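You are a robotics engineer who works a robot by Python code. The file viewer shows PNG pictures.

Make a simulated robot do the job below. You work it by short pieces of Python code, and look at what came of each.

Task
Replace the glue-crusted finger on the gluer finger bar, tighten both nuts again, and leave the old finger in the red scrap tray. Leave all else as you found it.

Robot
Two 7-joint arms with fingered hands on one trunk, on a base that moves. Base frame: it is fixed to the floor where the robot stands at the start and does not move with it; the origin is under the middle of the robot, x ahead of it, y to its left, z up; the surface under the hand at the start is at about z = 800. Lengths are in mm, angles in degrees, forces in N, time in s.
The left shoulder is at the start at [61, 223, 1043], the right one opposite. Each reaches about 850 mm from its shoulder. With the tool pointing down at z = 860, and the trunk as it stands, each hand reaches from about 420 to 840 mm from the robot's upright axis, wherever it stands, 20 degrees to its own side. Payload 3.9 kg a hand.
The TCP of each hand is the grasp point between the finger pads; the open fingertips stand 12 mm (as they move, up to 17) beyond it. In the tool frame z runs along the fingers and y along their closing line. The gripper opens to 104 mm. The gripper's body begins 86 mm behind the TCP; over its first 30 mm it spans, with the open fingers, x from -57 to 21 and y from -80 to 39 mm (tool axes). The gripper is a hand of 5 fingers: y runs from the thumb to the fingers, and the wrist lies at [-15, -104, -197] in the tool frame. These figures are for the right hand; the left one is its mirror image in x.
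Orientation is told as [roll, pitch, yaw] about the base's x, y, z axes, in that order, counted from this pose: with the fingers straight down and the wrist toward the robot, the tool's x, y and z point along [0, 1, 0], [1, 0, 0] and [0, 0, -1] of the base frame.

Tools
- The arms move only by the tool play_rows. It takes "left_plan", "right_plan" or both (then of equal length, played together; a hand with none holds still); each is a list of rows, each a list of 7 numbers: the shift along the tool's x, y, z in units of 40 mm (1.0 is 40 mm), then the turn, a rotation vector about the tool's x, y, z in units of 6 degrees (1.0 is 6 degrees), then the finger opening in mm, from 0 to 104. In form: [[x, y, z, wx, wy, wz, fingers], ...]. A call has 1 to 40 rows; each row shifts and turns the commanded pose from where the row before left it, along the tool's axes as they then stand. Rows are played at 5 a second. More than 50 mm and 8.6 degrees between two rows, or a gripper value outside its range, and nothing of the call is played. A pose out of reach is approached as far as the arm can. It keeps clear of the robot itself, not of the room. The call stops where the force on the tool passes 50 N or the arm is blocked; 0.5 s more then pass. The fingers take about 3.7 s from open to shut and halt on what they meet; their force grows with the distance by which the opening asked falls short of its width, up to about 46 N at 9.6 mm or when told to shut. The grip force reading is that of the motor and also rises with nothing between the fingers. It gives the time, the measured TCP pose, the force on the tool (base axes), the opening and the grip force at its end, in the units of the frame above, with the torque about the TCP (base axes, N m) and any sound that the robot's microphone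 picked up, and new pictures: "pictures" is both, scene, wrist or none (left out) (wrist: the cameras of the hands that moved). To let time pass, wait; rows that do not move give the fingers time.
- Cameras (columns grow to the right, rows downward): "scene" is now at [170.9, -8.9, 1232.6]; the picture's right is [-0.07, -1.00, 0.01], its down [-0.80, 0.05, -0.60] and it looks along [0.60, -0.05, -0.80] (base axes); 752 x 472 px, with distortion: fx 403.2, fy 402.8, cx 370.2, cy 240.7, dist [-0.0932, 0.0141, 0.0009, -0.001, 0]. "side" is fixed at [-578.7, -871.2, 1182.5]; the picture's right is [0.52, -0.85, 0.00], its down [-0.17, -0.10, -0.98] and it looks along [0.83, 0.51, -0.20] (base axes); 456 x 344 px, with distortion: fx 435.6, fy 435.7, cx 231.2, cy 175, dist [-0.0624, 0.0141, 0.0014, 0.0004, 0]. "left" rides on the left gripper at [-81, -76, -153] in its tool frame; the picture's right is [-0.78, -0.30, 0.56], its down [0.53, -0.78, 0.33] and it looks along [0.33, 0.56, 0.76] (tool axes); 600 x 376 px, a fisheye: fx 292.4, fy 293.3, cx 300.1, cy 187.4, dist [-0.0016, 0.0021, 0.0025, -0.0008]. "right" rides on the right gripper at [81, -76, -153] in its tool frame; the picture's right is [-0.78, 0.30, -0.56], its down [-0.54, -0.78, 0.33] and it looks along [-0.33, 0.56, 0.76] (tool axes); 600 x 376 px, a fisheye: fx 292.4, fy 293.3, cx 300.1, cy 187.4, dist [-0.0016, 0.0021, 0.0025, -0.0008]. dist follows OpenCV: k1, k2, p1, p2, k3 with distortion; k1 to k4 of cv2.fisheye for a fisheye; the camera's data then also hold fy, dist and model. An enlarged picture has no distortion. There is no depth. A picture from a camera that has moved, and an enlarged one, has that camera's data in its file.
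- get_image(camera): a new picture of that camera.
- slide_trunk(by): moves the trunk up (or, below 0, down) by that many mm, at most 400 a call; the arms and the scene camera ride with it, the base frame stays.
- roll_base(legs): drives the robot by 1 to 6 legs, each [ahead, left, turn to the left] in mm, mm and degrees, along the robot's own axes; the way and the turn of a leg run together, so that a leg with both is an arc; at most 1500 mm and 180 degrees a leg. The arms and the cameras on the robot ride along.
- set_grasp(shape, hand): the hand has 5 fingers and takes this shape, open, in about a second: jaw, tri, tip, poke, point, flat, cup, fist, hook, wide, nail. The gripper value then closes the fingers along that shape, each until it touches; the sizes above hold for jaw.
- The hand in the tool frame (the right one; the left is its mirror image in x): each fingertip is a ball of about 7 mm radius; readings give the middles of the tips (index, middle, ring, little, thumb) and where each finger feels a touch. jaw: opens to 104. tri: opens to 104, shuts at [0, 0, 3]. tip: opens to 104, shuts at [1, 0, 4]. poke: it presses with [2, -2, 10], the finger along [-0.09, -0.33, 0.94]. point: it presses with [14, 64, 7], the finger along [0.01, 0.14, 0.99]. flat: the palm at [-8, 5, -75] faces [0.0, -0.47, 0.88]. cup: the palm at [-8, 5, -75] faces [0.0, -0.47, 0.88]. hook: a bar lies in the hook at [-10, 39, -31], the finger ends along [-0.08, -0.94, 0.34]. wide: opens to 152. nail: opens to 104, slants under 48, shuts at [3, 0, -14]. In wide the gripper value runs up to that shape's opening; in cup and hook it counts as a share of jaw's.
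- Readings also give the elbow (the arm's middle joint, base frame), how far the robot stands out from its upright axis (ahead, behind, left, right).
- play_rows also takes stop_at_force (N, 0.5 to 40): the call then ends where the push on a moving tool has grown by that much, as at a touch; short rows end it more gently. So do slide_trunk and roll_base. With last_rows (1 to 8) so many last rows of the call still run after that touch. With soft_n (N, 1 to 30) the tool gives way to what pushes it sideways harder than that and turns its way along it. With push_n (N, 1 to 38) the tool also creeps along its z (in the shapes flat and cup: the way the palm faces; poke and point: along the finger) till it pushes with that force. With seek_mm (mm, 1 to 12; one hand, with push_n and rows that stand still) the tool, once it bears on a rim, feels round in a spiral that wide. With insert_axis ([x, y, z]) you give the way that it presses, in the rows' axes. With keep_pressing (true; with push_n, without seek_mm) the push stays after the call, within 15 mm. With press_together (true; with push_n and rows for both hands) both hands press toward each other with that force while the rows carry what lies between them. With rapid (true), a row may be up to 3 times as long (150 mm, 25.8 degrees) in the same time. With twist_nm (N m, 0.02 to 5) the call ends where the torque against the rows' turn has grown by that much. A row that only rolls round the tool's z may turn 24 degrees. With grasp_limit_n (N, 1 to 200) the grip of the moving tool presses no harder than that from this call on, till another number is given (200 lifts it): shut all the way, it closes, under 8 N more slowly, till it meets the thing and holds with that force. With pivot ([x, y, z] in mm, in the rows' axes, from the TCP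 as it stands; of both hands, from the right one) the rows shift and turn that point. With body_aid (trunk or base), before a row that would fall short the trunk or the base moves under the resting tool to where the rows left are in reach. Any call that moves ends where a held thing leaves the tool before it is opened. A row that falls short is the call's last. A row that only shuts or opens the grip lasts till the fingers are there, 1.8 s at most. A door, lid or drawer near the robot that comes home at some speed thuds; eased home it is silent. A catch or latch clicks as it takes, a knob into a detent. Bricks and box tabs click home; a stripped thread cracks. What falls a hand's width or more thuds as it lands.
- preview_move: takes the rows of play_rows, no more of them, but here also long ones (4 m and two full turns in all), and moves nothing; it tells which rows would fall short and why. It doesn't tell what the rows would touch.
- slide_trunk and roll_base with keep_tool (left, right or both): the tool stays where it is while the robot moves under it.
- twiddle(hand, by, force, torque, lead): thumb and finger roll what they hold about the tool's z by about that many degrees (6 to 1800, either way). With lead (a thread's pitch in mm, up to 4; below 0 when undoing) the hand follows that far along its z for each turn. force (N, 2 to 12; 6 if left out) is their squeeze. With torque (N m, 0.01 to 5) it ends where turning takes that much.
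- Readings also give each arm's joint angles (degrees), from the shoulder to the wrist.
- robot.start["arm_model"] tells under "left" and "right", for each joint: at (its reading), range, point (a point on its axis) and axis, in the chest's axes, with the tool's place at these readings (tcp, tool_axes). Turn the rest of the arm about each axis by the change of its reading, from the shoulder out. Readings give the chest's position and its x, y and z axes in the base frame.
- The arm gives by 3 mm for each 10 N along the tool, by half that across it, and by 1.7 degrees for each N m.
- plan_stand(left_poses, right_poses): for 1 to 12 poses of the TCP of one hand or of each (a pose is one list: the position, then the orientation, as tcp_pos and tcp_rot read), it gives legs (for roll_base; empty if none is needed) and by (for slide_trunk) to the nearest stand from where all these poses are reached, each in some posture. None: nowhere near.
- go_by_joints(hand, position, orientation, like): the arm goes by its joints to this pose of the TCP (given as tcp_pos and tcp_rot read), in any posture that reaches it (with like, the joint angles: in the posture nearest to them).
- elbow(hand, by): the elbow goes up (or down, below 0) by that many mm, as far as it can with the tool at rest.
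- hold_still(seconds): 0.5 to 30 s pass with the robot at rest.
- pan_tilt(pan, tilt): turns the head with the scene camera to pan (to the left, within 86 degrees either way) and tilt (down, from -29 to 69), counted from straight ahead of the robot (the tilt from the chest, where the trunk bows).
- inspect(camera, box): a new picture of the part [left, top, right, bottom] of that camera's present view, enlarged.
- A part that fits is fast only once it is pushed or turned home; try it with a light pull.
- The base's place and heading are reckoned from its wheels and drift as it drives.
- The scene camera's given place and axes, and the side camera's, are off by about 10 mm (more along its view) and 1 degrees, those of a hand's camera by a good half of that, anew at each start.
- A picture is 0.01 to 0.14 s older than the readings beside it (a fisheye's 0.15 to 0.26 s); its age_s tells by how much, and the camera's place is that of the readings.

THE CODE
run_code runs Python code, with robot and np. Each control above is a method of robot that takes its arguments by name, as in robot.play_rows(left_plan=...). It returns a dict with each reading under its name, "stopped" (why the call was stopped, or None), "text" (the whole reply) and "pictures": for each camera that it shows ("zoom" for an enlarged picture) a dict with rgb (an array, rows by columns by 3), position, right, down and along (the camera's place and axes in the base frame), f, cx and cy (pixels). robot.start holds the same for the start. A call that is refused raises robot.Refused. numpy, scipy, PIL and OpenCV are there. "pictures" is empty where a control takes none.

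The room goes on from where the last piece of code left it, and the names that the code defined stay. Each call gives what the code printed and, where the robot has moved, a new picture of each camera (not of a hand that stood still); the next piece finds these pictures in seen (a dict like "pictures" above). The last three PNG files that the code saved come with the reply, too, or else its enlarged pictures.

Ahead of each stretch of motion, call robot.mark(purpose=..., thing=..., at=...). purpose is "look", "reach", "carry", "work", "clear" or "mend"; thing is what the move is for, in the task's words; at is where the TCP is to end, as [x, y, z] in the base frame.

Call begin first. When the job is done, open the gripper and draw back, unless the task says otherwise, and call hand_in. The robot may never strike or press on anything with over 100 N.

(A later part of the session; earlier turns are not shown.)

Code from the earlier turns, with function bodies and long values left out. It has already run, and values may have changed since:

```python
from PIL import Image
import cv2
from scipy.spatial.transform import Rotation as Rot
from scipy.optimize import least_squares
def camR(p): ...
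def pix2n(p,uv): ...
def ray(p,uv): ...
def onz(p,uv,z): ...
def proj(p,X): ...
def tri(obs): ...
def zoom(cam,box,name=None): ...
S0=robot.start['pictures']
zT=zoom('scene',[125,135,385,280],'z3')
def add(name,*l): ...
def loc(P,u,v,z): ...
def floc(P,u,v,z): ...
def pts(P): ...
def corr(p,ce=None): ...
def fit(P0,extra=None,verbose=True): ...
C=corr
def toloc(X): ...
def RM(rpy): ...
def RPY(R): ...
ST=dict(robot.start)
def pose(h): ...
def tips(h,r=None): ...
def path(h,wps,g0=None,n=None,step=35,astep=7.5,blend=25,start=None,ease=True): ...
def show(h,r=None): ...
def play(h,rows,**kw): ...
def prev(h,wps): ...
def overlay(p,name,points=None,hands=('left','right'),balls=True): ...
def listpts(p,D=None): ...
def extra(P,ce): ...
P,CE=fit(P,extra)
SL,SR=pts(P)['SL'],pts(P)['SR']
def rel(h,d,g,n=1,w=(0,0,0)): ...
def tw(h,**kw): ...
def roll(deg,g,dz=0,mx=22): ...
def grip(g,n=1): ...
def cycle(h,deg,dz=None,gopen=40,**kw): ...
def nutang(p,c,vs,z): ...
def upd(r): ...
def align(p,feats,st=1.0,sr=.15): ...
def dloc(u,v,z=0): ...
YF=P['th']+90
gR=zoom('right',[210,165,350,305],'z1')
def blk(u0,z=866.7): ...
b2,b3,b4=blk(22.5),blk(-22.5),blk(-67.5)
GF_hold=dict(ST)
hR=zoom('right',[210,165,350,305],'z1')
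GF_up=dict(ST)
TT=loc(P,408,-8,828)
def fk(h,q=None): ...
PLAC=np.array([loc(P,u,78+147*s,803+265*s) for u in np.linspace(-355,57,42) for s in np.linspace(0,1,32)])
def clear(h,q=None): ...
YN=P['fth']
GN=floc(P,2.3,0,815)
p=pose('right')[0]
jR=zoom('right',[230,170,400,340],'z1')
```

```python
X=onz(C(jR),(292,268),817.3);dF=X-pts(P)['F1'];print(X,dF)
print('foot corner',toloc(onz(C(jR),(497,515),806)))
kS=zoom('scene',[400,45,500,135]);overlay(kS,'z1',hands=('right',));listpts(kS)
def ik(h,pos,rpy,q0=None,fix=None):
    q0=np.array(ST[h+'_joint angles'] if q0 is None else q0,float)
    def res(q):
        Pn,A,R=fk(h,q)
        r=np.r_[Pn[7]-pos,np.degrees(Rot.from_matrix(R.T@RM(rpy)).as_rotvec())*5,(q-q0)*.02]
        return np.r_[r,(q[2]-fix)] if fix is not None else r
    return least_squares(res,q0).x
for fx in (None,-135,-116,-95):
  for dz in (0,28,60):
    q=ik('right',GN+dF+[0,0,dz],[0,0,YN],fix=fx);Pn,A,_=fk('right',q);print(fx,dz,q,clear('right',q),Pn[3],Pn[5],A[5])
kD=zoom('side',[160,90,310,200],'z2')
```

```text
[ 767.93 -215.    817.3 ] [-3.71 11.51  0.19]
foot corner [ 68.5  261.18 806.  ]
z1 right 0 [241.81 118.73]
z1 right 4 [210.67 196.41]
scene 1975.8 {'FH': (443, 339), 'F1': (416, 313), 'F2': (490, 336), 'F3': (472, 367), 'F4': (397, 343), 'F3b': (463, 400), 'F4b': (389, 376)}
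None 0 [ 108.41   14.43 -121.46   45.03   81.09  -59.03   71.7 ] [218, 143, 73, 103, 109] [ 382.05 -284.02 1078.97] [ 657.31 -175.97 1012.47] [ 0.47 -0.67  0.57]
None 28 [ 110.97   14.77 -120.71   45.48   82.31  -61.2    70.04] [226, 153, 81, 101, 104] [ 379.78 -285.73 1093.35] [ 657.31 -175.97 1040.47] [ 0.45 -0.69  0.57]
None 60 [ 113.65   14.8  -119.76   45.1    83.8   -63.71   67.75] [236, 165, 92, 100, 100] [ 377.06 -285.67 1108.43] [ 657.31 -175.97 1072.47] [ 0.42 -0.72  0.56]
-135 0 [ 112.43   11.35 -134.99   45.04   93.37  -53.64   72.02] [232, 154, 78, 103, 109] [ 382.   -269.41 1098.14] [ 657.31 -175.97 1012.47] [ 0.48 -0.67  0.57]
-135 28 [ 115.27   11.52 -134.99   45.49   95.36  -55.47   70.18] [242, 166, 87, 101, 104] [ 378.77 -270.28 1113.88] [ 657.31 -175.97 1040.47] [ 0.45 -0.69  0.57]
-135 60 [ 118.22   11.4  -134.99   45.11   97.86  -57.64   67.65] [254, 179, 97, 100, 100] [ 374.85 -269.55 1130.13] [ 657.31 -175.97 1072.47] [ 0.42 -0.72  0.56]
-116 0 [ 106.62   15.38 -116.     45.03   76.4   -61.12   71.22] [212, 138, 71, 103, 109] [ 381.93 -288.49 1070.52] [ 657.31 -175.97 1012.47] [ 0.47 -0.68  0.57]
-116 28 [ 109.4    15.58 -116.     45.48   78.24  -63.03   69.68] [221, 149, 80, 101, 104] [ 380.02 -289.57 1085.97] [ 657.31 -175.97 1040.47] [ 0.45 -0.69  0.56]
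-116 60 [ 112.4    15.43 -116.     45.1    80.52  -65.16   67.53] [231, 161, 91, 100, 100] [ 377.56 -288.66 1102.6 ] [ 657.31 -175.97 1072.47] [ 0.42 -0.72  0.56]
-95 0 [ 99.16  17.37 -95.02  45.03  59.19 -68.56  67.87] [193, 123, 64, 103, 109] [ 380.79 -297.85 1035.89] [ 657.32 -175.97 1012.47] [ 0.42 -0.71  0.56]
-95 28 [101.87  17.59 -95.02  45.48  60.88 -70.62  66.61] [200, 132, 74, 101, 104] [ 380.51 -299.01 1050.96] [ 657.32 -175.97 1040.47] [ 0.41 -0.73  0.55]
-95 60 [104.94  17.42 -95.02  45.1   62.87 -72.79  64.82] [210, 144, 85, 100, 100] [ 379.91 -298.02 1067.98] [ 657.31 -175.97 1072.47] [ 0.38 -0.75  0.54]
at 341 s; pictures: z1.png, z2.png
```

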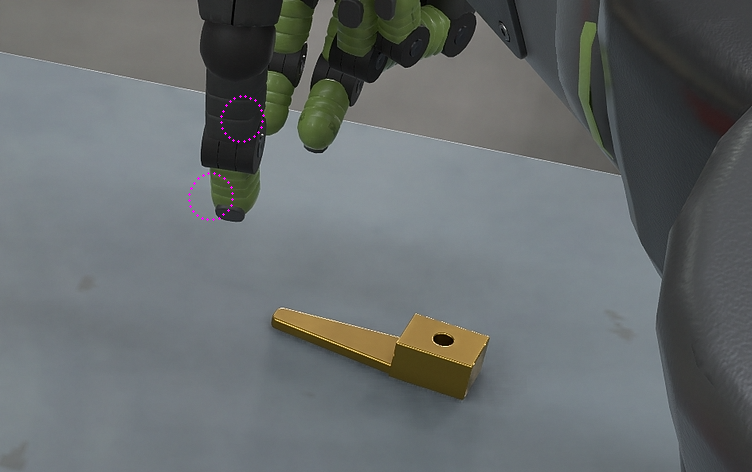

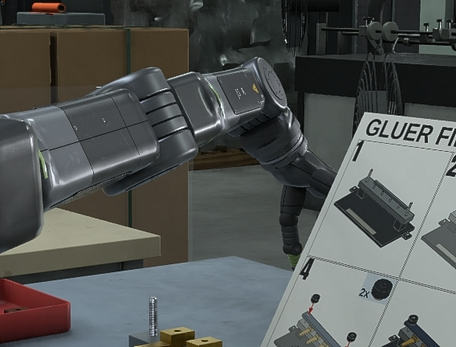

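```python
kD=zoom('side',[195,95,275,165]);im=kD['rgb'].copy();Pn,A,_=fk('right');off=np.array([3,-10,0])
for s in (0,.25,.5,.75,1):
    c=Pn[5]+(Pn[4]-Pn[5])*s+off
    e1=A[5];e2=np.cross(A[4],A[5])
    cv2.circle(im,tuple(int(x) for x in proj(C(kD),c)),2,(255,0,0),-1)
    for t in np.linspace(0,6.28,30): cv2.circle(im,tuple(int(x) for x in proj(C(kD),c+45*(e1*np.cos(t)+e2*np.sin(t)))),1,(255,255,0),-1)
Image.fromarray(im).resize((912,694)).save('z1.png');print(A[5])
```

```text
[ 0.22 -0.85  0.48]
at 341 s; pictures: z1.png
```

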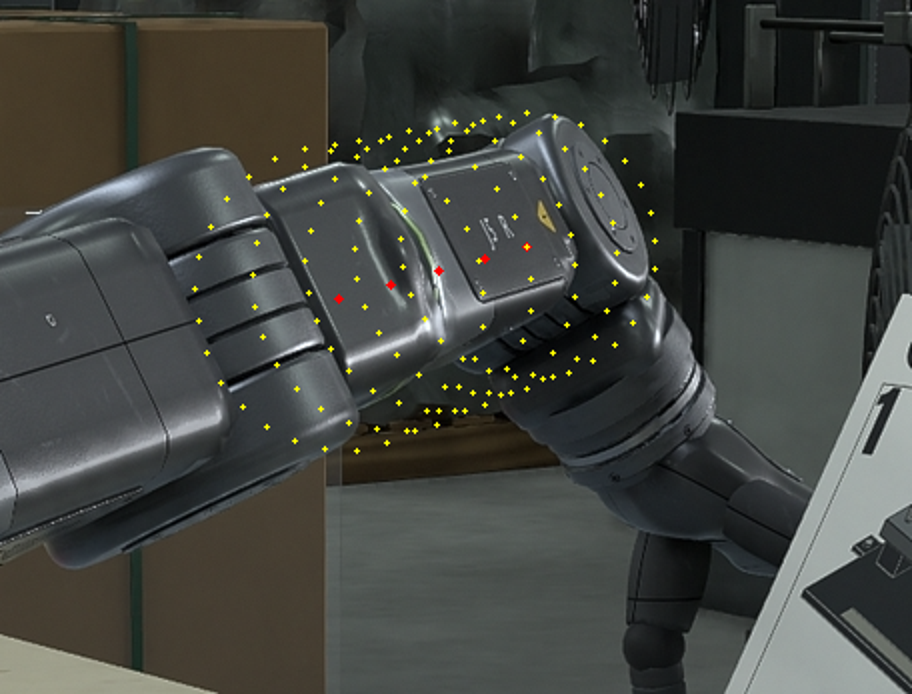

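```python
r=play('right',path('right',[(GN+dF+[0,0,30],[0,0,YN],36)],g0=36,n=7))
print(clear('right'))
jR=zoom('right',[210,165,350,305],'z1');listpts(jR)
kS=zoom('scene',[400,45,500,135],'z2')
kD=zoom('side',[215,105,315,185],'z3')
```

```text
right t 342.3 pos [756.5, -220.0, 846.2] rot [0.0, 0.0, -32.4] F [-0.5, -0.3, -0.8] T [0.01, -0.03, -0.03] w 33.8 gf 0.2 stop None
  tips [[9.5, 23.1, 3.5], [-9.1, 25.6, 3.9], [-24.5, -6.9, -55.2], [-35.6, -9.1, -61.7], [0.4, -25.9, 3.3]] q [109.9, 15.4, -116.4, 45.6, 78.5, -63.3, 69.9] elb [378.6, -293.2, 1089.2] {'left_touch': [[-8.4, 10.5, 3.7], [9.0, 10.8, 4.3], None, None, [2.2, -13.9, 4.0]]}
[222, 150, 81, 102, 104]
right 1154.8 {'FH': (343, 284), 'F1': (302, 204), 'F2': (414, 274), 'F3': (384, 366), 'F4': (265, 297), 'F3b': (346, 376), 'F4b': (231, 311)}
at 342 s; pictures: scene, right, side, z1.png, z2.png, z3.png
```

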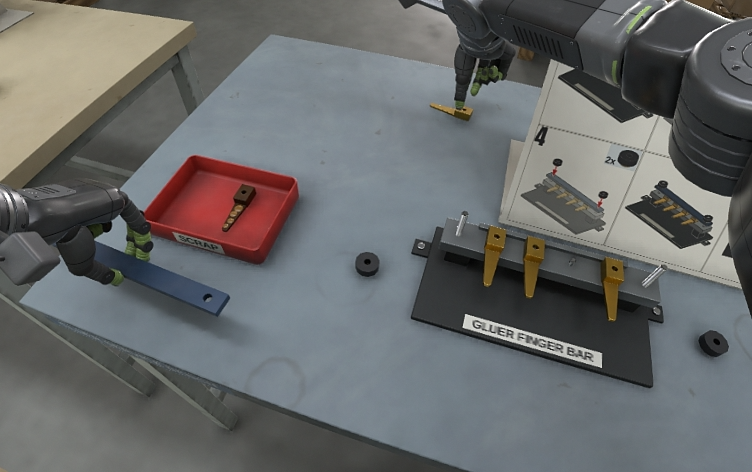

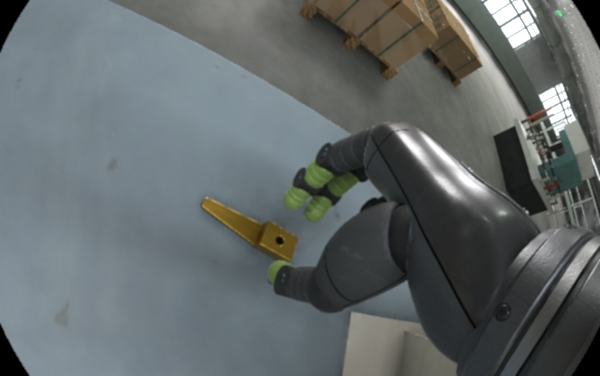

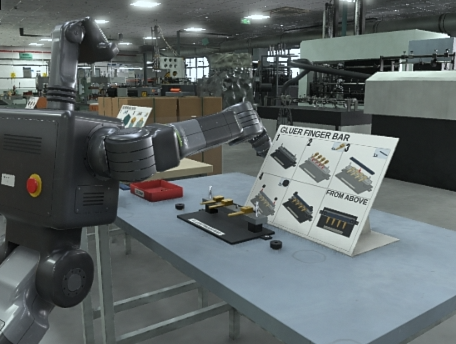

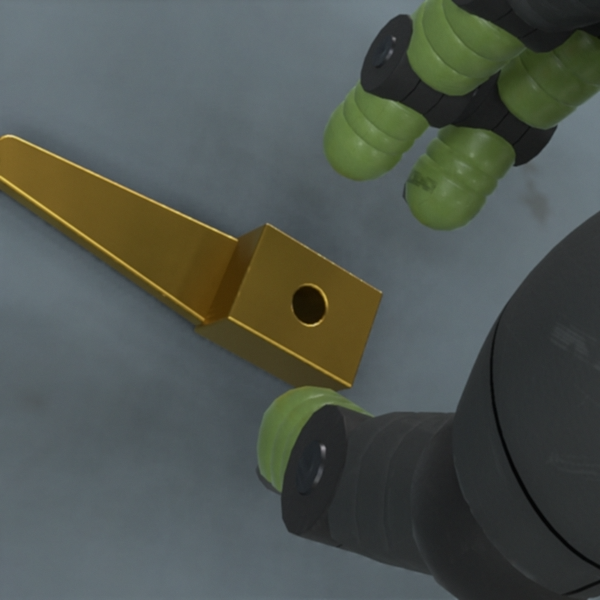

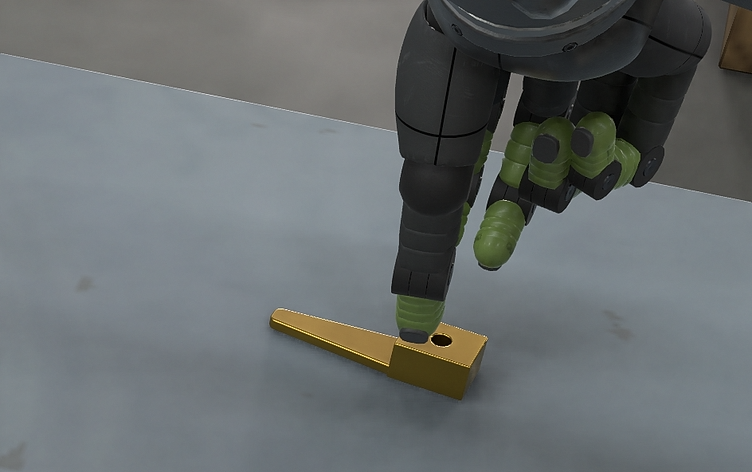

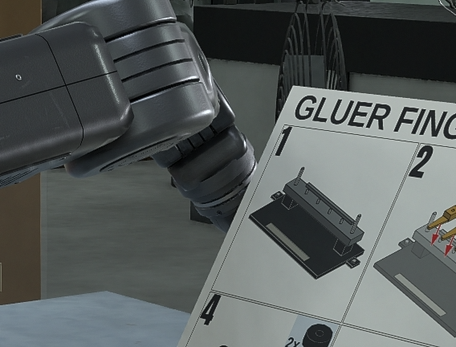

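```python
def toolcam(p):
    h=p['cam'];s=robot.start;R=RM(s[h+'_tcp_rot']);q=dict(p)
    Rc=R.T@camR(S0[h]);q['right'],q['down'],q['along']=Rc.T
    q['position']=np.array([81. if h=='right' else -81.,-76,-153]);return C(q)
BM=dict(H=(0,0,0),FL=(13.7,10,0),FR=(13.7,-10,0),BL=(-13.9,10,0),BR=(-13.9,-10,0),FRb=(13.7,-10,14))
def blockpose(p,f,z=None):
    q=toolcam(p)
    def res(x):
        R=Rot.from_euler('z',x[3],degrees=True).as_matrix()
        r=np.concatenate([proj(q,x[:3]+R@BM[k])-uv for k,uv in f.items()])
        return r if z is None else np.r_[r,(x[2]-z)*100]
    s=least_squares(res,[0,0,10,0]);return s.x,round(s.cost,1)
fg=dict(H=(293,322),FL=(250,237),FR=(208,337),BL=(369,309),FRb=(174,347))
fh=dict(H=(390,290),FL=(336,200),FR=(300,309),BL=(467,274),FRb=(259,322))
fj=dict(H=(310,304),FL=(267,223),FR=(229,318),BL=(382,294),BR=(351,387),FRb=(195,330))
print('old hover',blockpose(gR,fg));print('old held',blockpose(hR,fh));print('new',blockpose(jR,fj))
print('old hover',blockpose(gR,fg,23.5));print('old held',blockpose(hR,fh,-1.3))
for z in (26,28,30,32): print('new',blockpose(jR,fj,z))
qS=align(kS,[(pts(P)['FH'],(441,340)),(pts(P)['F2'],(487,336)),(pts(P)['F3'],(470,367)),(pts(P)['F3b'],(461,400))])
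print(toloc(pts(P)['FH']))
o,d=ray(qS,(493,247));Rf=RM([0,0,YN])
for y in (20,25,30):
    ol,dl=Rf.T@(o-pts(P)['FH']),Rf.T@d;print('middle tip rel block',ol+dl*(y-ol[1])/dl[1])
```

```text
old hover (array([-4.12, -1.62, 29.54,  0.24]), np.float64(2.2))
old held (array([-6.12,  0.05,  2.3 , -2.18]), np.float64(9.5))
new (array([-7.73,  4.57, 33.34,  0.06]), np.float64(3.4))
old hover (array([-1.73, -4.06, 23.5 ,  0.19]), np.float64(19.0))
old held (array([-4.41, -1.68, -1.3 , -2.23]), np.float64(18.7))
new (array([-4.6 ,  1.47, 26.  , -0.02]), np.float64(35.7))
new (array([-5.46,  2.31, 28.  ,  0.  ]), np.float64(20.1))
new (array([-6.31,  3.16, 30.  ,  0.02]), np.float64(9.8))
new (array([-7.16,  4.  , 32.  ,  0.05]), np.float64(4.4))
align scene [-0.   -0.04 -0.01  0.01  0.    0.03] 0.9
[147.22 305.56 817.11]
middle tip rel block [ -5.75  20.   -26.71]
middle tip rel block [ -4.93  25.   -23.63]
middle tip rel block [ -4.11  30.   -20.55]
at 342 s; pictures: none, as the robot has not moved
```

```python
p,R=pose('right');T=p+R@[-1,3.3,30]
r=play('right',path('right',[(T+[0,0,12],[0,0,YN],33),(T,[0,0,YN],30)],g0=34,n=6,blend=5),stop_at_force=3)
print(clear('right'))
kR=zoom('right',[210,165,350,305],'z1')
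kS=zoom('scene',[420,65,500,135],'z2')
kD2=zoom('side',[215,105,315,185],'z3')
```

```text
right t 344.2 pos [755.5, -223.5, 815.6] rot [0.0, 0.1, -32.4] F [-0.3, 0.6, 0.0] T [-0.02, 0.03, 0.01] w 29.8 gf 0.1 stop None
  tips [[8.8, 22.9, 3.8], [-9.0, 22.2, 3.5], [-24.5, -6.9, -55.2], [-35.6, -9.1, -61.7], [1.0, -22.7, 3.1]] q [107.8, 14.7, -119.1, 44.6, 79.2, -60.1, 71.2] elb [380.7, -290.1, 1076.2] {'left_touch': [[-9.2, 10.3, 4.0], [9.1, 11.2, 4.2], None, None, [-0.3, -12.7, 3.0]]}
[215, 140, 71, 103, 110]
at 344 s; pictures: scene, right, side, z1.png, z2.png, z3.png
```

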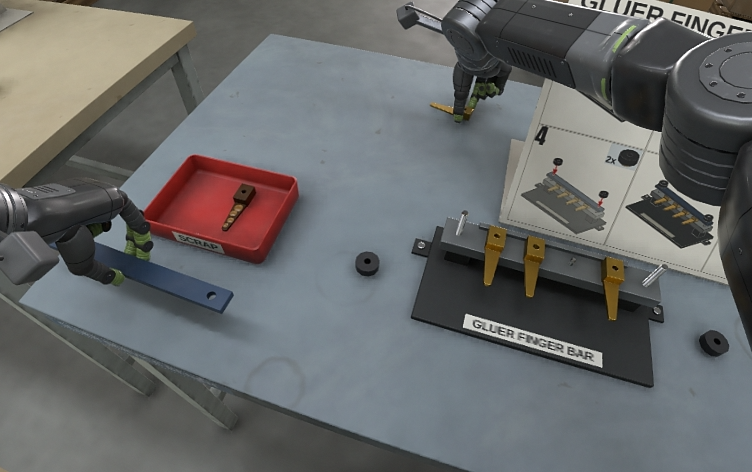

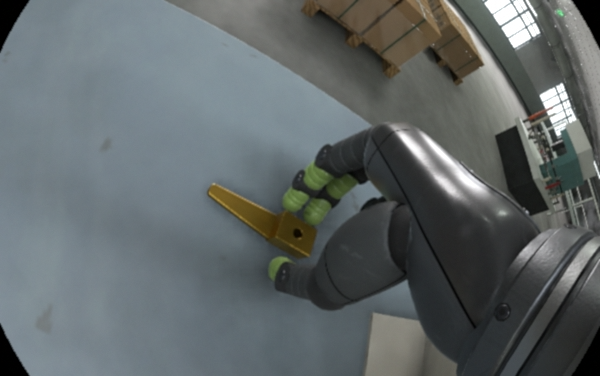

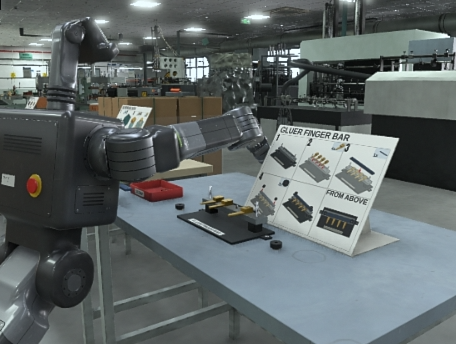

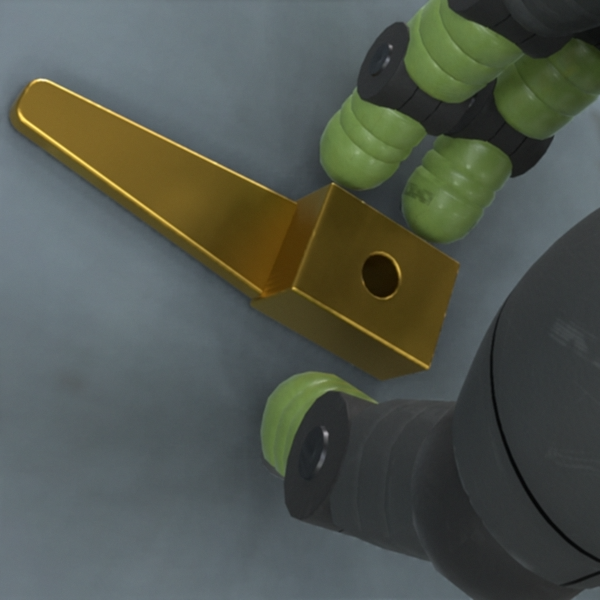

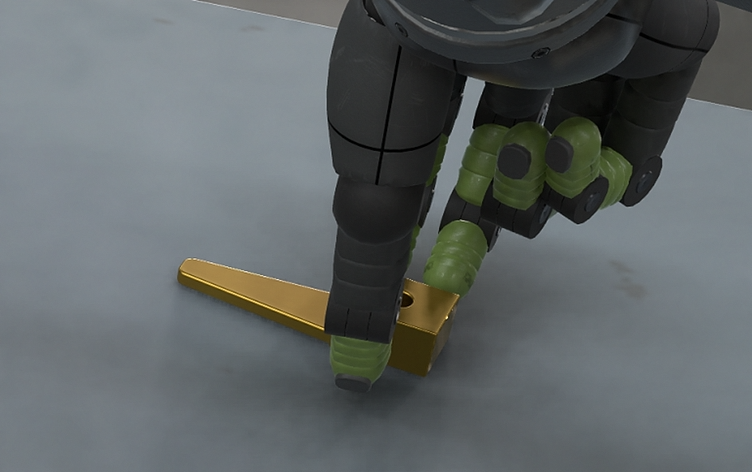

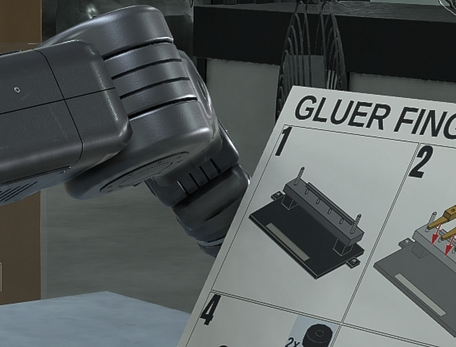

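```python
fk_=dict(H=(381,275),FL=(333,183),FR=(293,289),BL=(460,263),BR=(429,367),FRb=(251,304))
x,c=blockpose(kR,fk_);print(x,c)
d=np.clip(x[:3]-[-6.4,.3,2.9],-2.5,2.5);print(d)
r=play('right',rel('right',pose('right')[1]@d,24)+grip(8,4),grasp_limit_n=16);print(r.get('right_mean force'))
kR1=zoom('right',[210,165,350,305],'z1')
robot.mark(purpose='carry',thing='new finger',at=list(GF_hold['right_tcp_pos']))
r=play('right',rel('right',[0,1,8],8,2)+rel('right',[0,4,16],8,2))
kR2=zoom('right',[210,165,350,305],'z2')
kS=zoom('scene',[420,65,500,135],'z3')
```

```text
[-4.34  2.16  3.09 -0.31] 2.2
[2.06 1.86 0.19]
right t 346.0 pos [758.5, -221.2, 813.8] rot [0.0, 0.1, -32.4] F [-0.6, 0.7, 0.1] T [-0.03, -0.03, 0.03] w 15.6 gf 16.5 stop None
  tips [[8.6, 13.8, 4.0], [-9.1, 14.9, 4.3], [-23.7, -7.1, -63.1], [-35.9, -6.9, -68.2], [-0.3, -15.5, 2.4]] q [107.3, 14.1, -118.8, 43.2, 79.4, -60.0, 70.4] elb [382.6, -287.5, 1074.1] {'left_touch': [[-7.8, 11.2, 4.3], [8.6, 10.2, 4.1], None, None, [-0.5, -13.2, 3.0]], 'right_touch': [[7.8, 10.7, 4.4], [-9.0, 9.2, 2.1], None, None, [-0.3, -10.7, 2.7]]}
[-0.13, 0.04, -0.08]
right t 347.3 pos [758.5, -217.2, 838.8] rot [0.0, 0.1, -32.4] F [0.4, 0.0, -0.6] T [0.0, 0.05, -0.01] w 15.6 gf 15.6 stop None
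  tips [[8.6, 13.8, 4.0], [-9.1, 14.9, 4.3], [-25.2, -4.8, -64.7], [-37.8, -4.6, -70.2], [-0.3, -15.5, 2.4]] q [109.4, 14.1, -117.6, 43.9, 79.7, -62.4, 69.6] elb [378.0, -284.0, 1084.0] {'left_touch': [[-7.9, 11.4, 4.2], [7.9, 9.2, 3.4], None, None, [-0.7, -12.5, 3.3]], 'right_touch': [[8.1, 10.3, 2.9], [-9.3, 9.4, 3.2], None, None, [-0.3, -10.3, 3.2]]}
at 347 s; pictures: scene, right, side, z1.png, z2.png, z3.png
```

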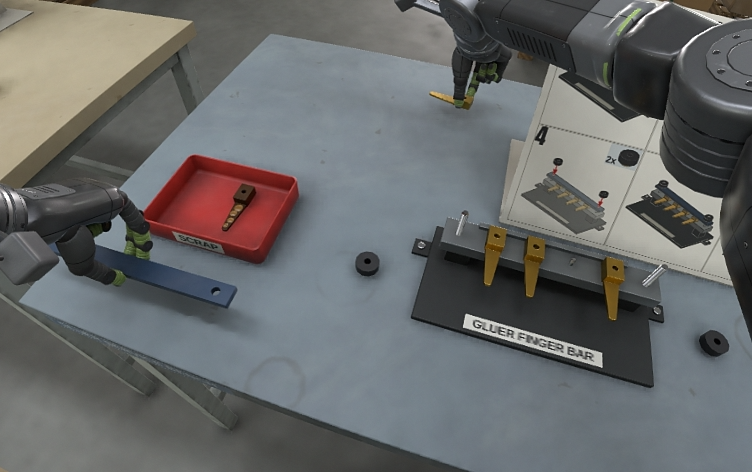

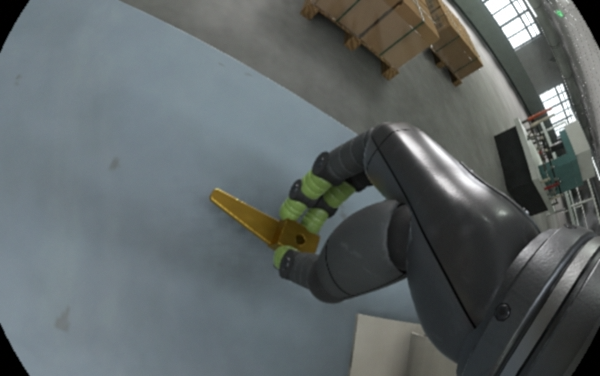

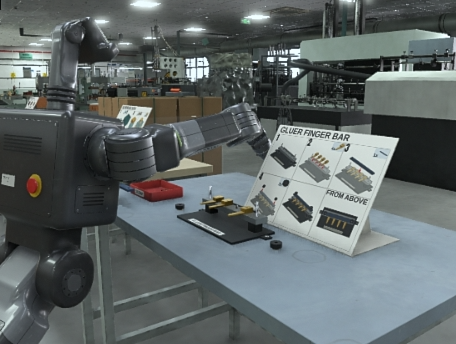

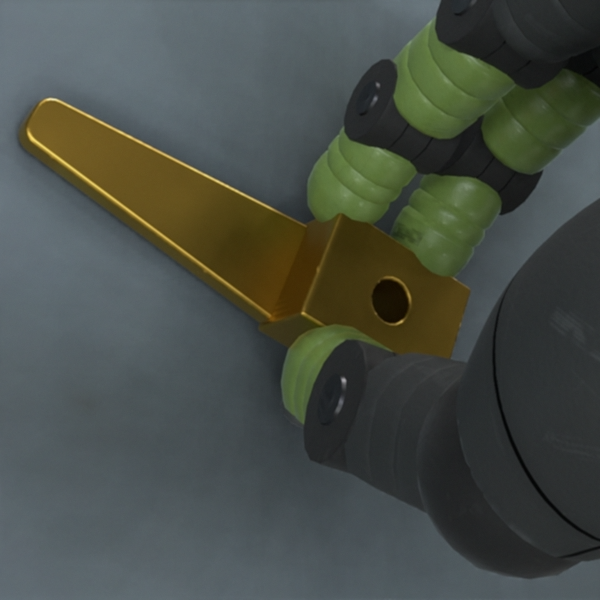

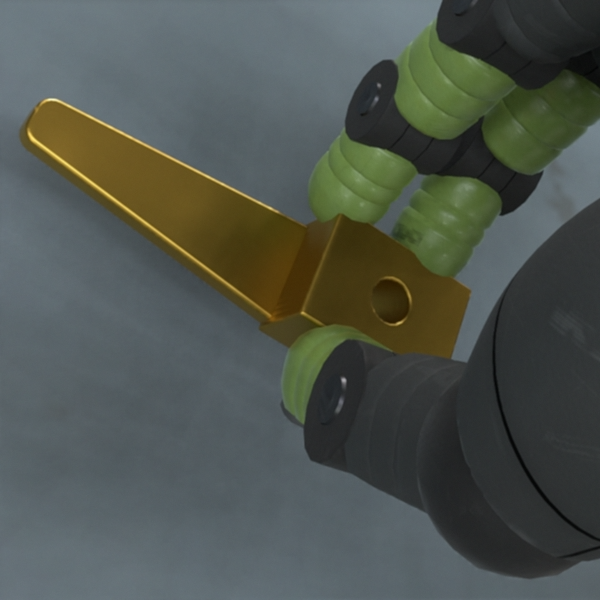

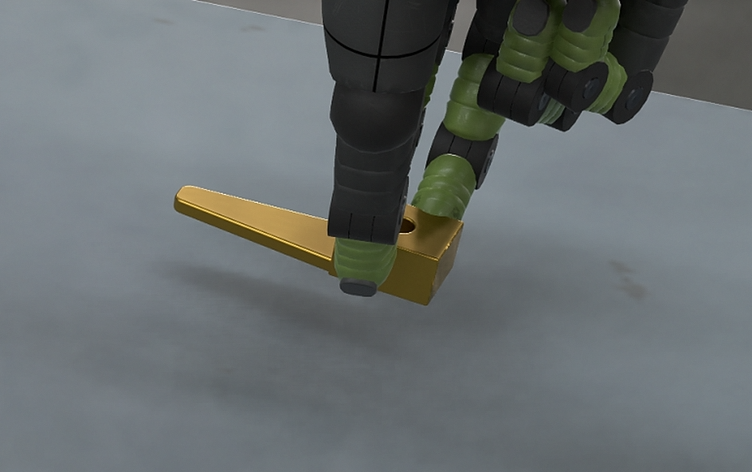

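```python
q=toolcam(kR);Rz=Rot.from_euler('z',x[3],degrees=True).as_matrix()
for k,uv in dict(TL=(37,79),TR=(17,117),RL=(298,202),RR=(262,293)).items():
    o,dd=ray(q,uv);X=o+dd*(x[2]+9.5-o[2])/dd[2];BM[k]=tuple(Rz.T@(X-x[:3]));print(k,np.round(BM[k],1))
def pose6(p,f):
    q=toolcam(p)
    def res(x):
        R=Rot.from_rotvec(np.radians(x[3:])).as_matrix()
        return np.concatenate([proj(q,x[:3]+R@BM[k])-uv for k,uv in f.items()])
    s=least_squares(res,[-5,0,3,0,0,0]);return s.x,np.sqrt(np.diag(np.linalg.inv(s.jac.T@s.jac))),round(s.cost,1)
fk2=dict(H=(391,301),FL=(341,213),FR=(302,313),BL=(470,290),FRb=(260,326),TL=(47,99),TR=(28,135),RL=(307,226),RR=(272,317))
print(pose6(kR,dict(fk_,TL=(37,79),TR=(17,117),RL=(298,202),RR=(262,293))))
print(pose6(kR2,fk2))
print(pose6(hR,dict(fh,TL=(31,103),TR=(13,140),RL=(303,217),RR=(269,311))))
kR3=zoom('right',[262,205,332,275],'z1')
kR4=zoom('right',[200,175,270,245],'z2')
kS=zoom('scene',[425,75,485,120],'z3')
```

```text
TL [62.3  2.9  9.5]
TR [62.  -4.3  9.5]
RL [14.6  8.5  9.5]
RR [14.5 -9.1  9.5]
(array([-4.34,  2.17,  3.09,  0.01, -0.21, -0.22]), array([0.13, 0.16, 0.31, 0.58, 0.55, 0.29]), np.float64(2.1))
(array([-7.19, -1.33,  2.53,  0.48, -0.49,  1.31]), array([0.14, 0.17, 0.34, 0.63, 0.56, 0.29]), np.float64(34.6))
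(array([-5.22, -0.79,  0.49, -0.25, -0.54, -1.92]), array([0.13, 0.17, 0.33, 0.62, 0.56, 0.28]), np.float64(16.8))
at 347 s; pictures: z1.png, z2.png, z3.png
```

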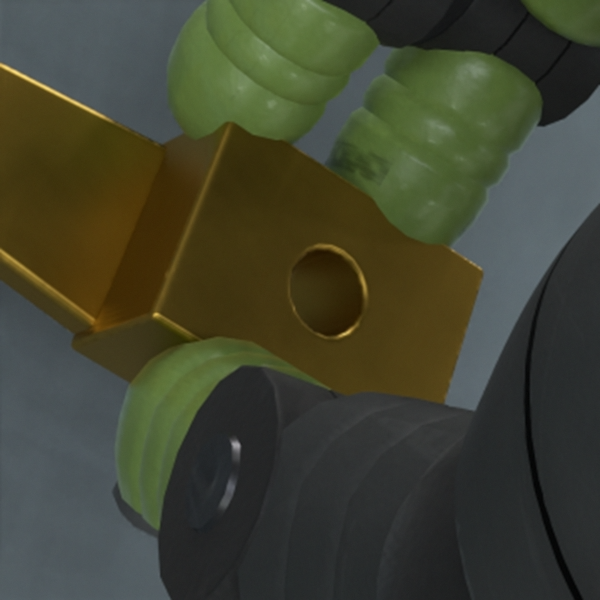

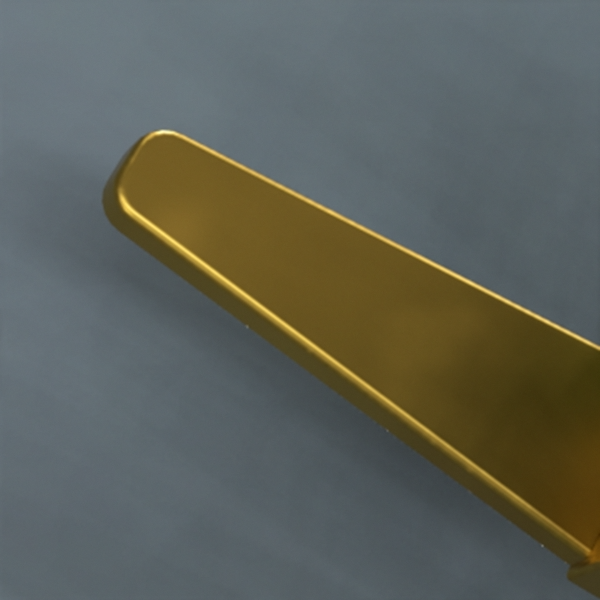

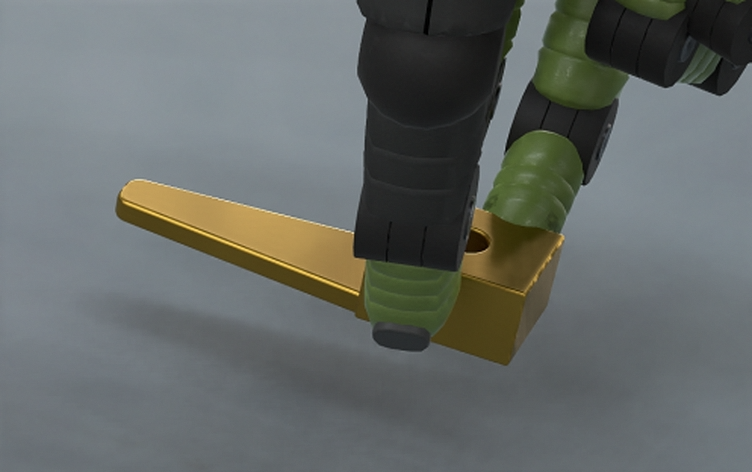

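```python
def pose6m(l):
    def res(x):
        R=Rot.from_rotvec(np.radians(x[3:])).as_matrix()
        return np.concatenate([(proj(toolcam(p),x[:3]+R@BM[k])-uv)/p['f']*1155 for p,f in l for k,uv in f.items()])
    s=least_squares(res,[-5,0,3,1,1,1]);return s.x,round(s.cost,1),s.fun
print(pose6m([(kR3,dict(H=(328,291),FL=(230,122),FR=(156,316),BL=(483,270),FRb=(73,342),RL=(164,146),RR=(96,323))),(kR4,dict(TL=(160,131),TR=(121,200)))]))
UP=np.array(GF_up['right_tcp_pos'])+dloc(0.5,-2,6)
wps=[(loc(P,185,275,880),[0,0,YN+2],8),(loc(P,205,150,925),[0,0,-12],8),(loc(P,150,20,945),[0,0,22],8),(loc(P,60,-8,945),[0,0,48],8),(UP+[0,0,35],[0,0,YF+1.3],8),(UP,[0,0,YF+1.3],8)]
rows=path('right',wps,g0=8,step=26,astep=6)
p,R=pose('right');q=None
for i,row in enumerate(rows):
    p=p+R@np.array(row[:3])*40;R=R@Rot.from_rotvec(np.radians(np.array(row[3:6])*6)).as_matrix()
    if i%3==0:
        q=ik('right',p,RPY(R),q);print(i,toloc(p),q,clear('right',q))
print(len(rows),robot.preview_move(right_plan=rows)['text'])
```

```text
(array([-7.3 , -1.31,  2.65,  0.57, -0.5 ,  1.43]), np.float64(34.8), array([-1.58,  0.32,  3.73, -5.92, -0.94,  0.05, -1.47,  0.38, -0.53,  2.63,  1.37,  0.79, -1.33,  0.35,  0.74, -0.3 ,  0.03,  1.61]))
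0 [167.24 295.98 847.64] [ 110.3    14.24 -117.3    44.76   80.05  -63.07   69.39] [224, 152, 87, 109, 111]
3 [189.61 246.19 890.37] [ 117.86   18.15 -116.64   61.36   79.17  -66.44   73.89] [247, 187, 134, 126, 124]
6 [201.12 174.27 916.26] [ 124.42   23.99 -115.15   81.33   77.84  -67.2    76.61] [268, 224, 185, 160, 137]
9 [185.88 104.81 931.95] [ 129.22   33.06 -113.12   99.86   77.5   -64.36   71.3 ] [283, 252, 224, 187, 135]
12 [156.8   36.94 942.37] [ 132.52   43.61 -110.65  115.21   80.62  -60.2    58.71] [295, 275, 261, 221, 144]
15 [103.29   5.47 945.  ] [ 132.73   57.72 -108.15  122.57   90.65  -56.58   32.31] [302, 281, 264, 228, 140]
18 [ 38.08  -6.64 939.63] [ 130.35   71.51 -105.21  122.88  106.83  -59.07   -2.77] [315, 283, 245, 217, 140]
21 [-21.78  -3.03 910.89] [ 126.37   80.22 -105.87  118.45  118.08  -64.66  -33.37] [328, 278, 204, 183, 123]
24 every row is in reach
right fingertips at the last pose, as now bent (base frame): [[403.0, -252.0, 884.0], [418.0, -259.0, 884.0], [426.0, -282.0, 953.0], [437.0, -286.0, 958.0], [399.0, -282.0, 885.0]]
at 347 s; pictures: scene, side
```

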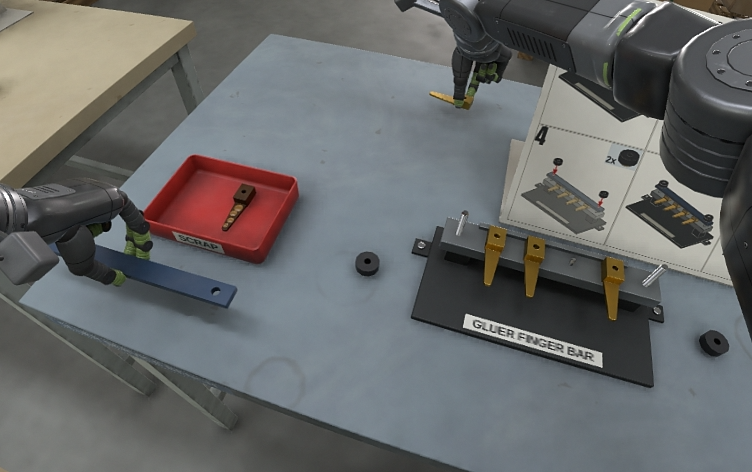

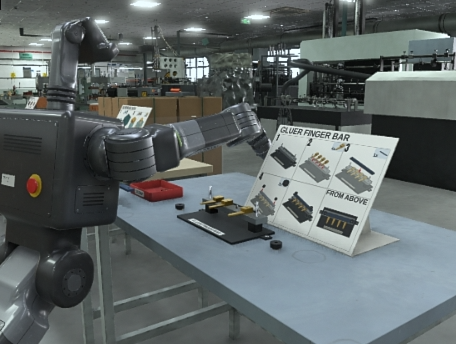

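```python
r=play('right',rows)
mR=zoom('right',[210,165,350,305],'z1')
mS=zoom('scene',[520,215,640,305],'z2')
mD=zoom('side',[215,180,260,215],'z3')
```

```text
right t 353.3 pos [405.2, -267.5, 888.5] rot [-0.2, 0.2, 68.5] F [-0.5, 0.1, -1.0] T [0.02, -0.02, 0.03] w 15.7 gf 16.2 stop None
  tips [[8.6, 13.8, 4.0], [-9.1, 14.9, 4.3], [-25.1, -4.5, -65.5], [-37.8, -4.6, -70.2], [-1.5, -14.3, 2.7]] q [125.6, 80.1, -109.4, 119.4, 116.1, -61.3, -34.3] elb [130.8, -544.5, 1071.4] {'left_touch': [[-8.1, 10.9, 4.6], [9.3, 11.5, 4.1], None, None, [0.4, -13.1, 2.7]], 'right_touch': [[7.6, 8.8, 4.3], [-9.0, 9.3, 2.9], None, None, [-1.7, -10.7, 3.1]]}
at 353 s; pictures: scene, right, side, z1.png, z2.png, z3.png
```

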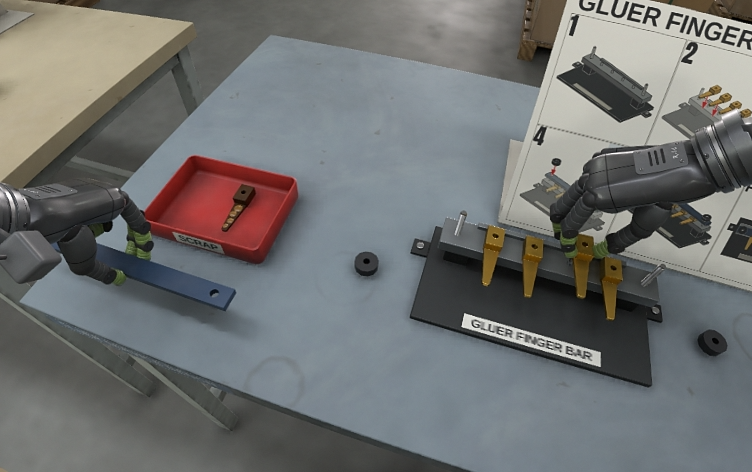

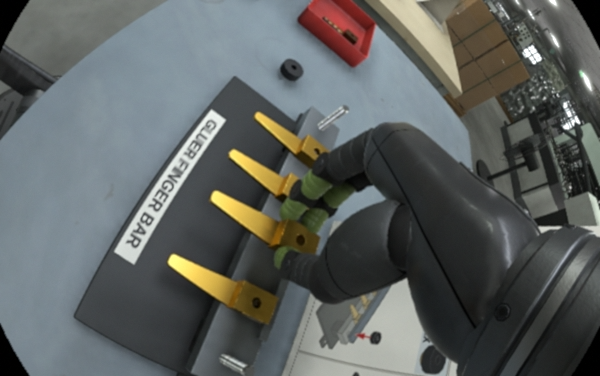

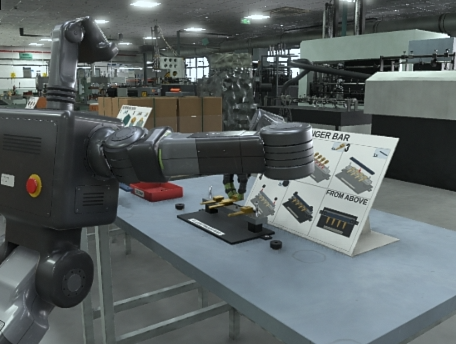

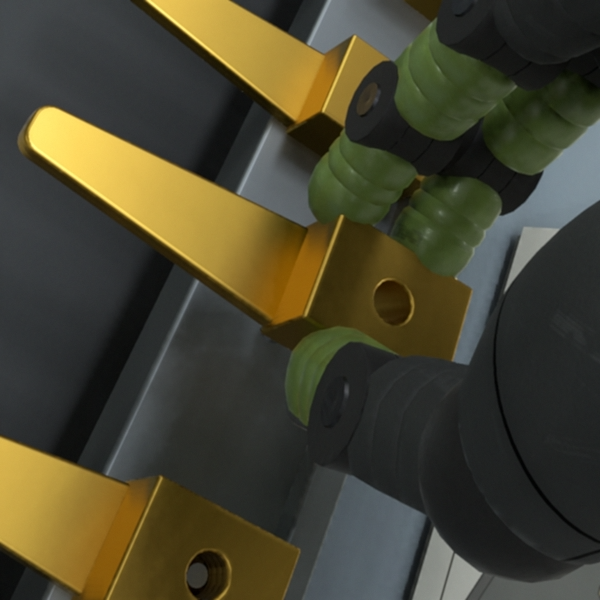

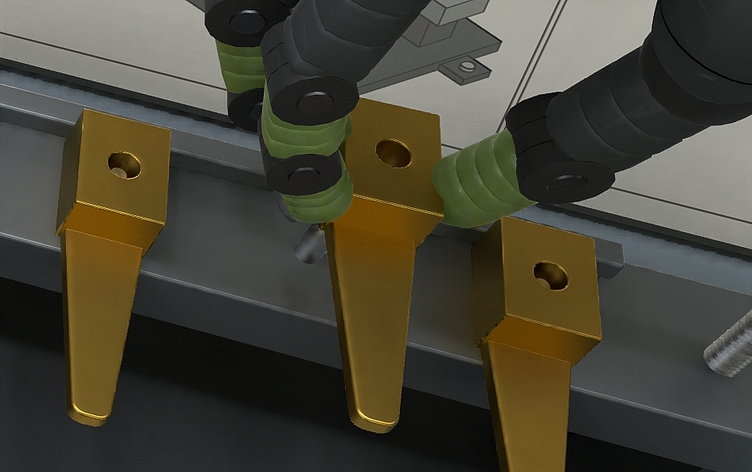

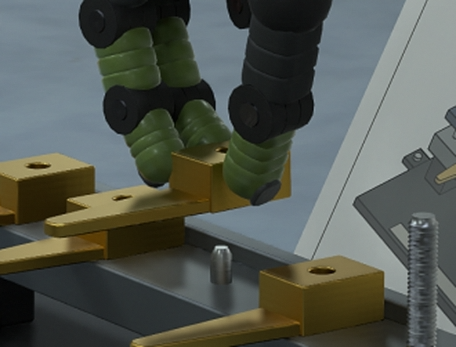

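```python
b1=blk(67.5);PIN=loc(P,-22.5,0,862.6)
qS=align(mS,[(b3['H'],(335,222)),(b2['H'],(124,165)),(b4['H'],(550,276)),(b3['FL'],(288,260)),(b3['FR'],(379,283)),(b3['BR'],(381,185)),(b2['BL'],(83,109)),(b4['FR'],(601,339)),(loc(P,-22.5,0,852.4),(309,253))],st=4,sr=.5)
qD=align(mD,[(b1['H'],(38,166)),(b2['H'],(126,199)),(b4['H'],(322,270)),(SR,(423,215)),(PIN,(221,247)),(b4['FR'],(302,283)),(b4['BR'],(384,271)),(b4['FL'],(259,271))],st=8,sr=.5)
qR=align(mR,[(b4['H'],(208,574)),(b4['FL'],(161,476)),(b4['BL'],(300,549)),(b2['FL'],(355,35)),(b2['FR'],(323,114)),(b2['FR']-[0,0,14],(287,131))],st=3,sr=.3)
def fitfinger(l):
    def W(x,k):
        R=RM([0,0,YF])@Rot.from_rotvec(np.radians(x[3:])).as_matrix();return loc(P,*x[:3])+R@BM[k]
    def res(x):
        r=[]
        for q,f in l:
            for k,uv in f.items():
                o,d=ray(q,uv);r+=list(np.cross(W(x,k)-o,d))
        return np.array(r)
    s=least_squares(res,[-22,1,890,1,1,1]);print('hole u,v,z; tilt',s.x,round(s.cost,2));return s.x
BM['BRb']=(-13.9,-10,14)
oS=dict(H=(393,153),FR=(443,215),BR=(439,114),FRb=(417,247),TL=(355,415),TR=(396,422))
oD=dict(FL=(172,153),FR=(209,163),FRb=(210,213),BRb=(290,196),TR=(58,226))
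oR=dict(H=(394,302),FR=(304,316),BL=(472,288),FRb=(262,330),TL=(45,107),TR=(27,143))
x=fitfinger([(qS,oS),(qD,oD),(qR,oR)]);fitfinger([(qS,oS),(qD,oD)]);fitfinger([(qS,oS),(qR,oR)])
X,e=tri([(qS,oS['H']),(qR,oR['H'])]);print(toloc(X),e)
X,e=tri([(qS,oS['FR']),(qR,oR['FR']),(qD,oD['FR'])]);print(toloc(X),e)
```

```text
align scene [ 5.47 -1.6   6.02 -0.05 -0.27  0.22] 21.7
align side [-6.78 -4.77  4.89 -0.23  0.35  0.28] 23.1
align right [-0.2  -2.14  5.01 -0.28 -0.01 -0.1 ] 16.5
hole u,v,z; tilt [-23.66   2.29 890.33   2.67  -0.73  -0.57] 8.48
hole u,v,z; tilt [-23.93   2.28 890.53   2.26  -0.65  -0.  ] 4.34
hole u,v,z; tilt [-23.73   2.53 889.98   3.47  -0.28  -0.38] 6.04
[-24.09   1.24 891.04] [0.04, 0.04]
[-33.88 -12.17 891.  ] [0.12, 0.13, 0.16]
at 353 s; pictures: none, as the robot has not moved
```

```python
r=play('right',rel('right',dloc(1.5,-1.7,-11),8,3,w=(-2.0,0,0)),stop_at_force=3)
nR=zoom('right',[210,165,350,305],'z1')
nS=zoom('scene',[520,215,640,305],'z2')
nD=zoom('side',[215,180,260,215],'z3')
for z in (882,880,878,866.7): print(z,'S hole',proj(qS,loc(P,-22.5,0,z)),'S FR',proj(qS,loc(P,-32.5,-13.7,z)),'D FR',proj(qD,loc(P,-32.5,-13.7,z)))
```

```text
right t 354.4 pos [404.4, -265.5, 877.8] rot [-0.4, -2.1, 68.4] F [0.3, -0.5, -0.4] T [-0.02, -0.03, 0.03] w 15.7 gf 15.6 stop None
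  tips [[8.6, 13.8, 4.0], [-9.1, 14.9, 4.3], [-25.1, -4.5, -65.5], [-37.8, -4.6, -70.2], [-1.5, -14.3, 2.7]] q [123.7, 81.6, -109.8, 120.2, 116.3, -58.1, -36.5] elb [124.6, -541.6, 1066.4] {'left_touch': [[-7.0, 11.1, 4.6], [8.9, 11.3, 4.6], None, None, [0.1, -12.7, 2.6]], 'right_touch': [[8.3, 8.8, 3.5], [-8.9, 9.7, 2.1], None, None, [-0.7, -10.8, 3.2]]}
882 S hole [365.63 180.45] S FR [415.38 243.71] D FR [201.99 194.66]
880 S hole [361.38 185.81] S FR [410.85 248.95] D FR [201.98 201.76]
878 S hole [357.17 191.13] S FR [406.36 254.14] D FR [201.97 208.85]
866.7 S hole [333.94 220.45] S FR [381.59 282.78] D FR [201.93 248.82]
at 354 s; pictures: scene, right, side, z1.png, z2.png, z3.png
```

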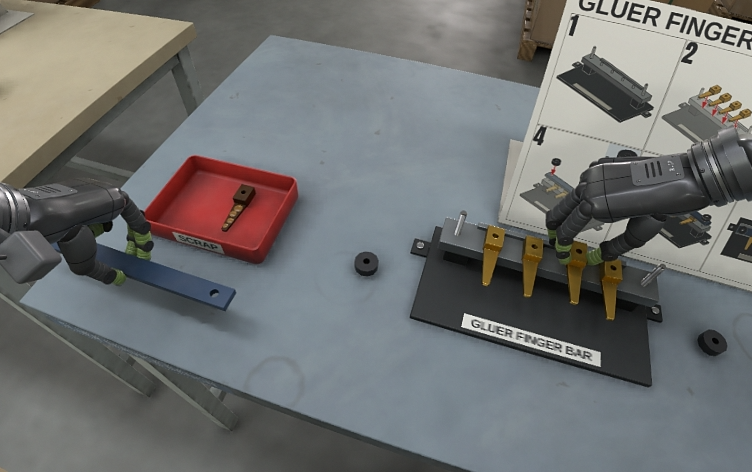

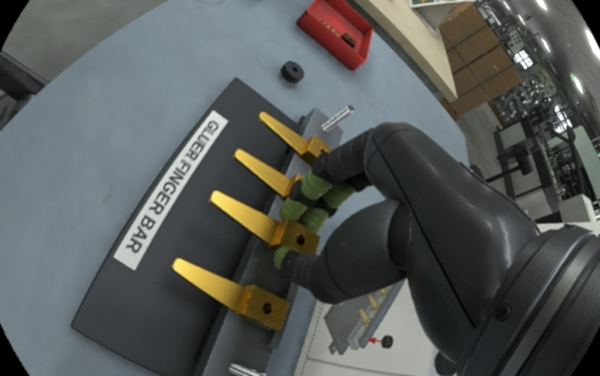

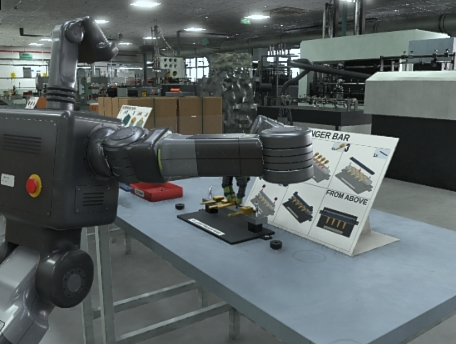

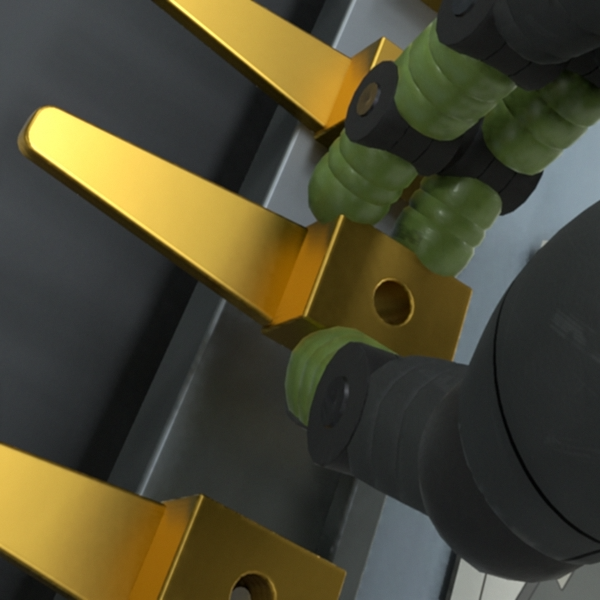

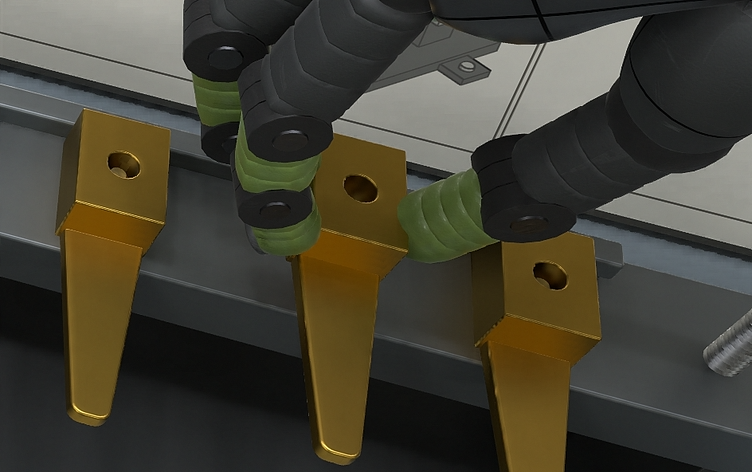

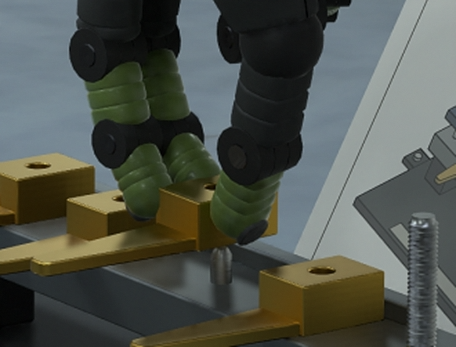

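```python
r=play('right',rel('right',dloc(-.3,.6,-2),8,1)+rel('right',[0,0,-14],8,10),stop_at_force=4)
nR=zoom('right',[210,165,350,305],'z1')
nS=zoom('scene',[520,215,640,305],'z2')
nD=zoom('side',[215,180,260,215],'z3')
```

```text
right t 357.3 pos [404.9, -266.8, 864.9] rot [-0.4, -2.1, 68.4] F [1.3, -0.5, 0.1] T [0.01, 0.01, 0.04] w 16.2 gf 16.1 stop stopped in row 11 (right hand): the force on the tool changed by as much as was asked; the commanded pose now lies on the row's line, as far along as the tool got
  tips [[8.6, 13.8, 4.0], [-9.1, 14.9, 4.3], [-25.1, -4.5, -65.5], [-37.8, -4.6, -70.2], [1.0, -14.7, 1.9]] q [121.8, 81.8, -110.4, 120.2, 115.3, -56.3, -37.6] elb [124.6, -546.2, 1059.8] {'left_touch': [[-8.8, 11.8, 4.3], [8.9, 11.2, 3.7], None, None, [-0.1, -13.1, 3.0]], 'right_touch': [[8.2, 10.2, 4.5], [-8.9, 10.0, 1.9], None, None, [-0.1, -9.9, 1.4]]}
at 357 s; pictures: scene, right, side, z1.png, z2.png, z3.png
```

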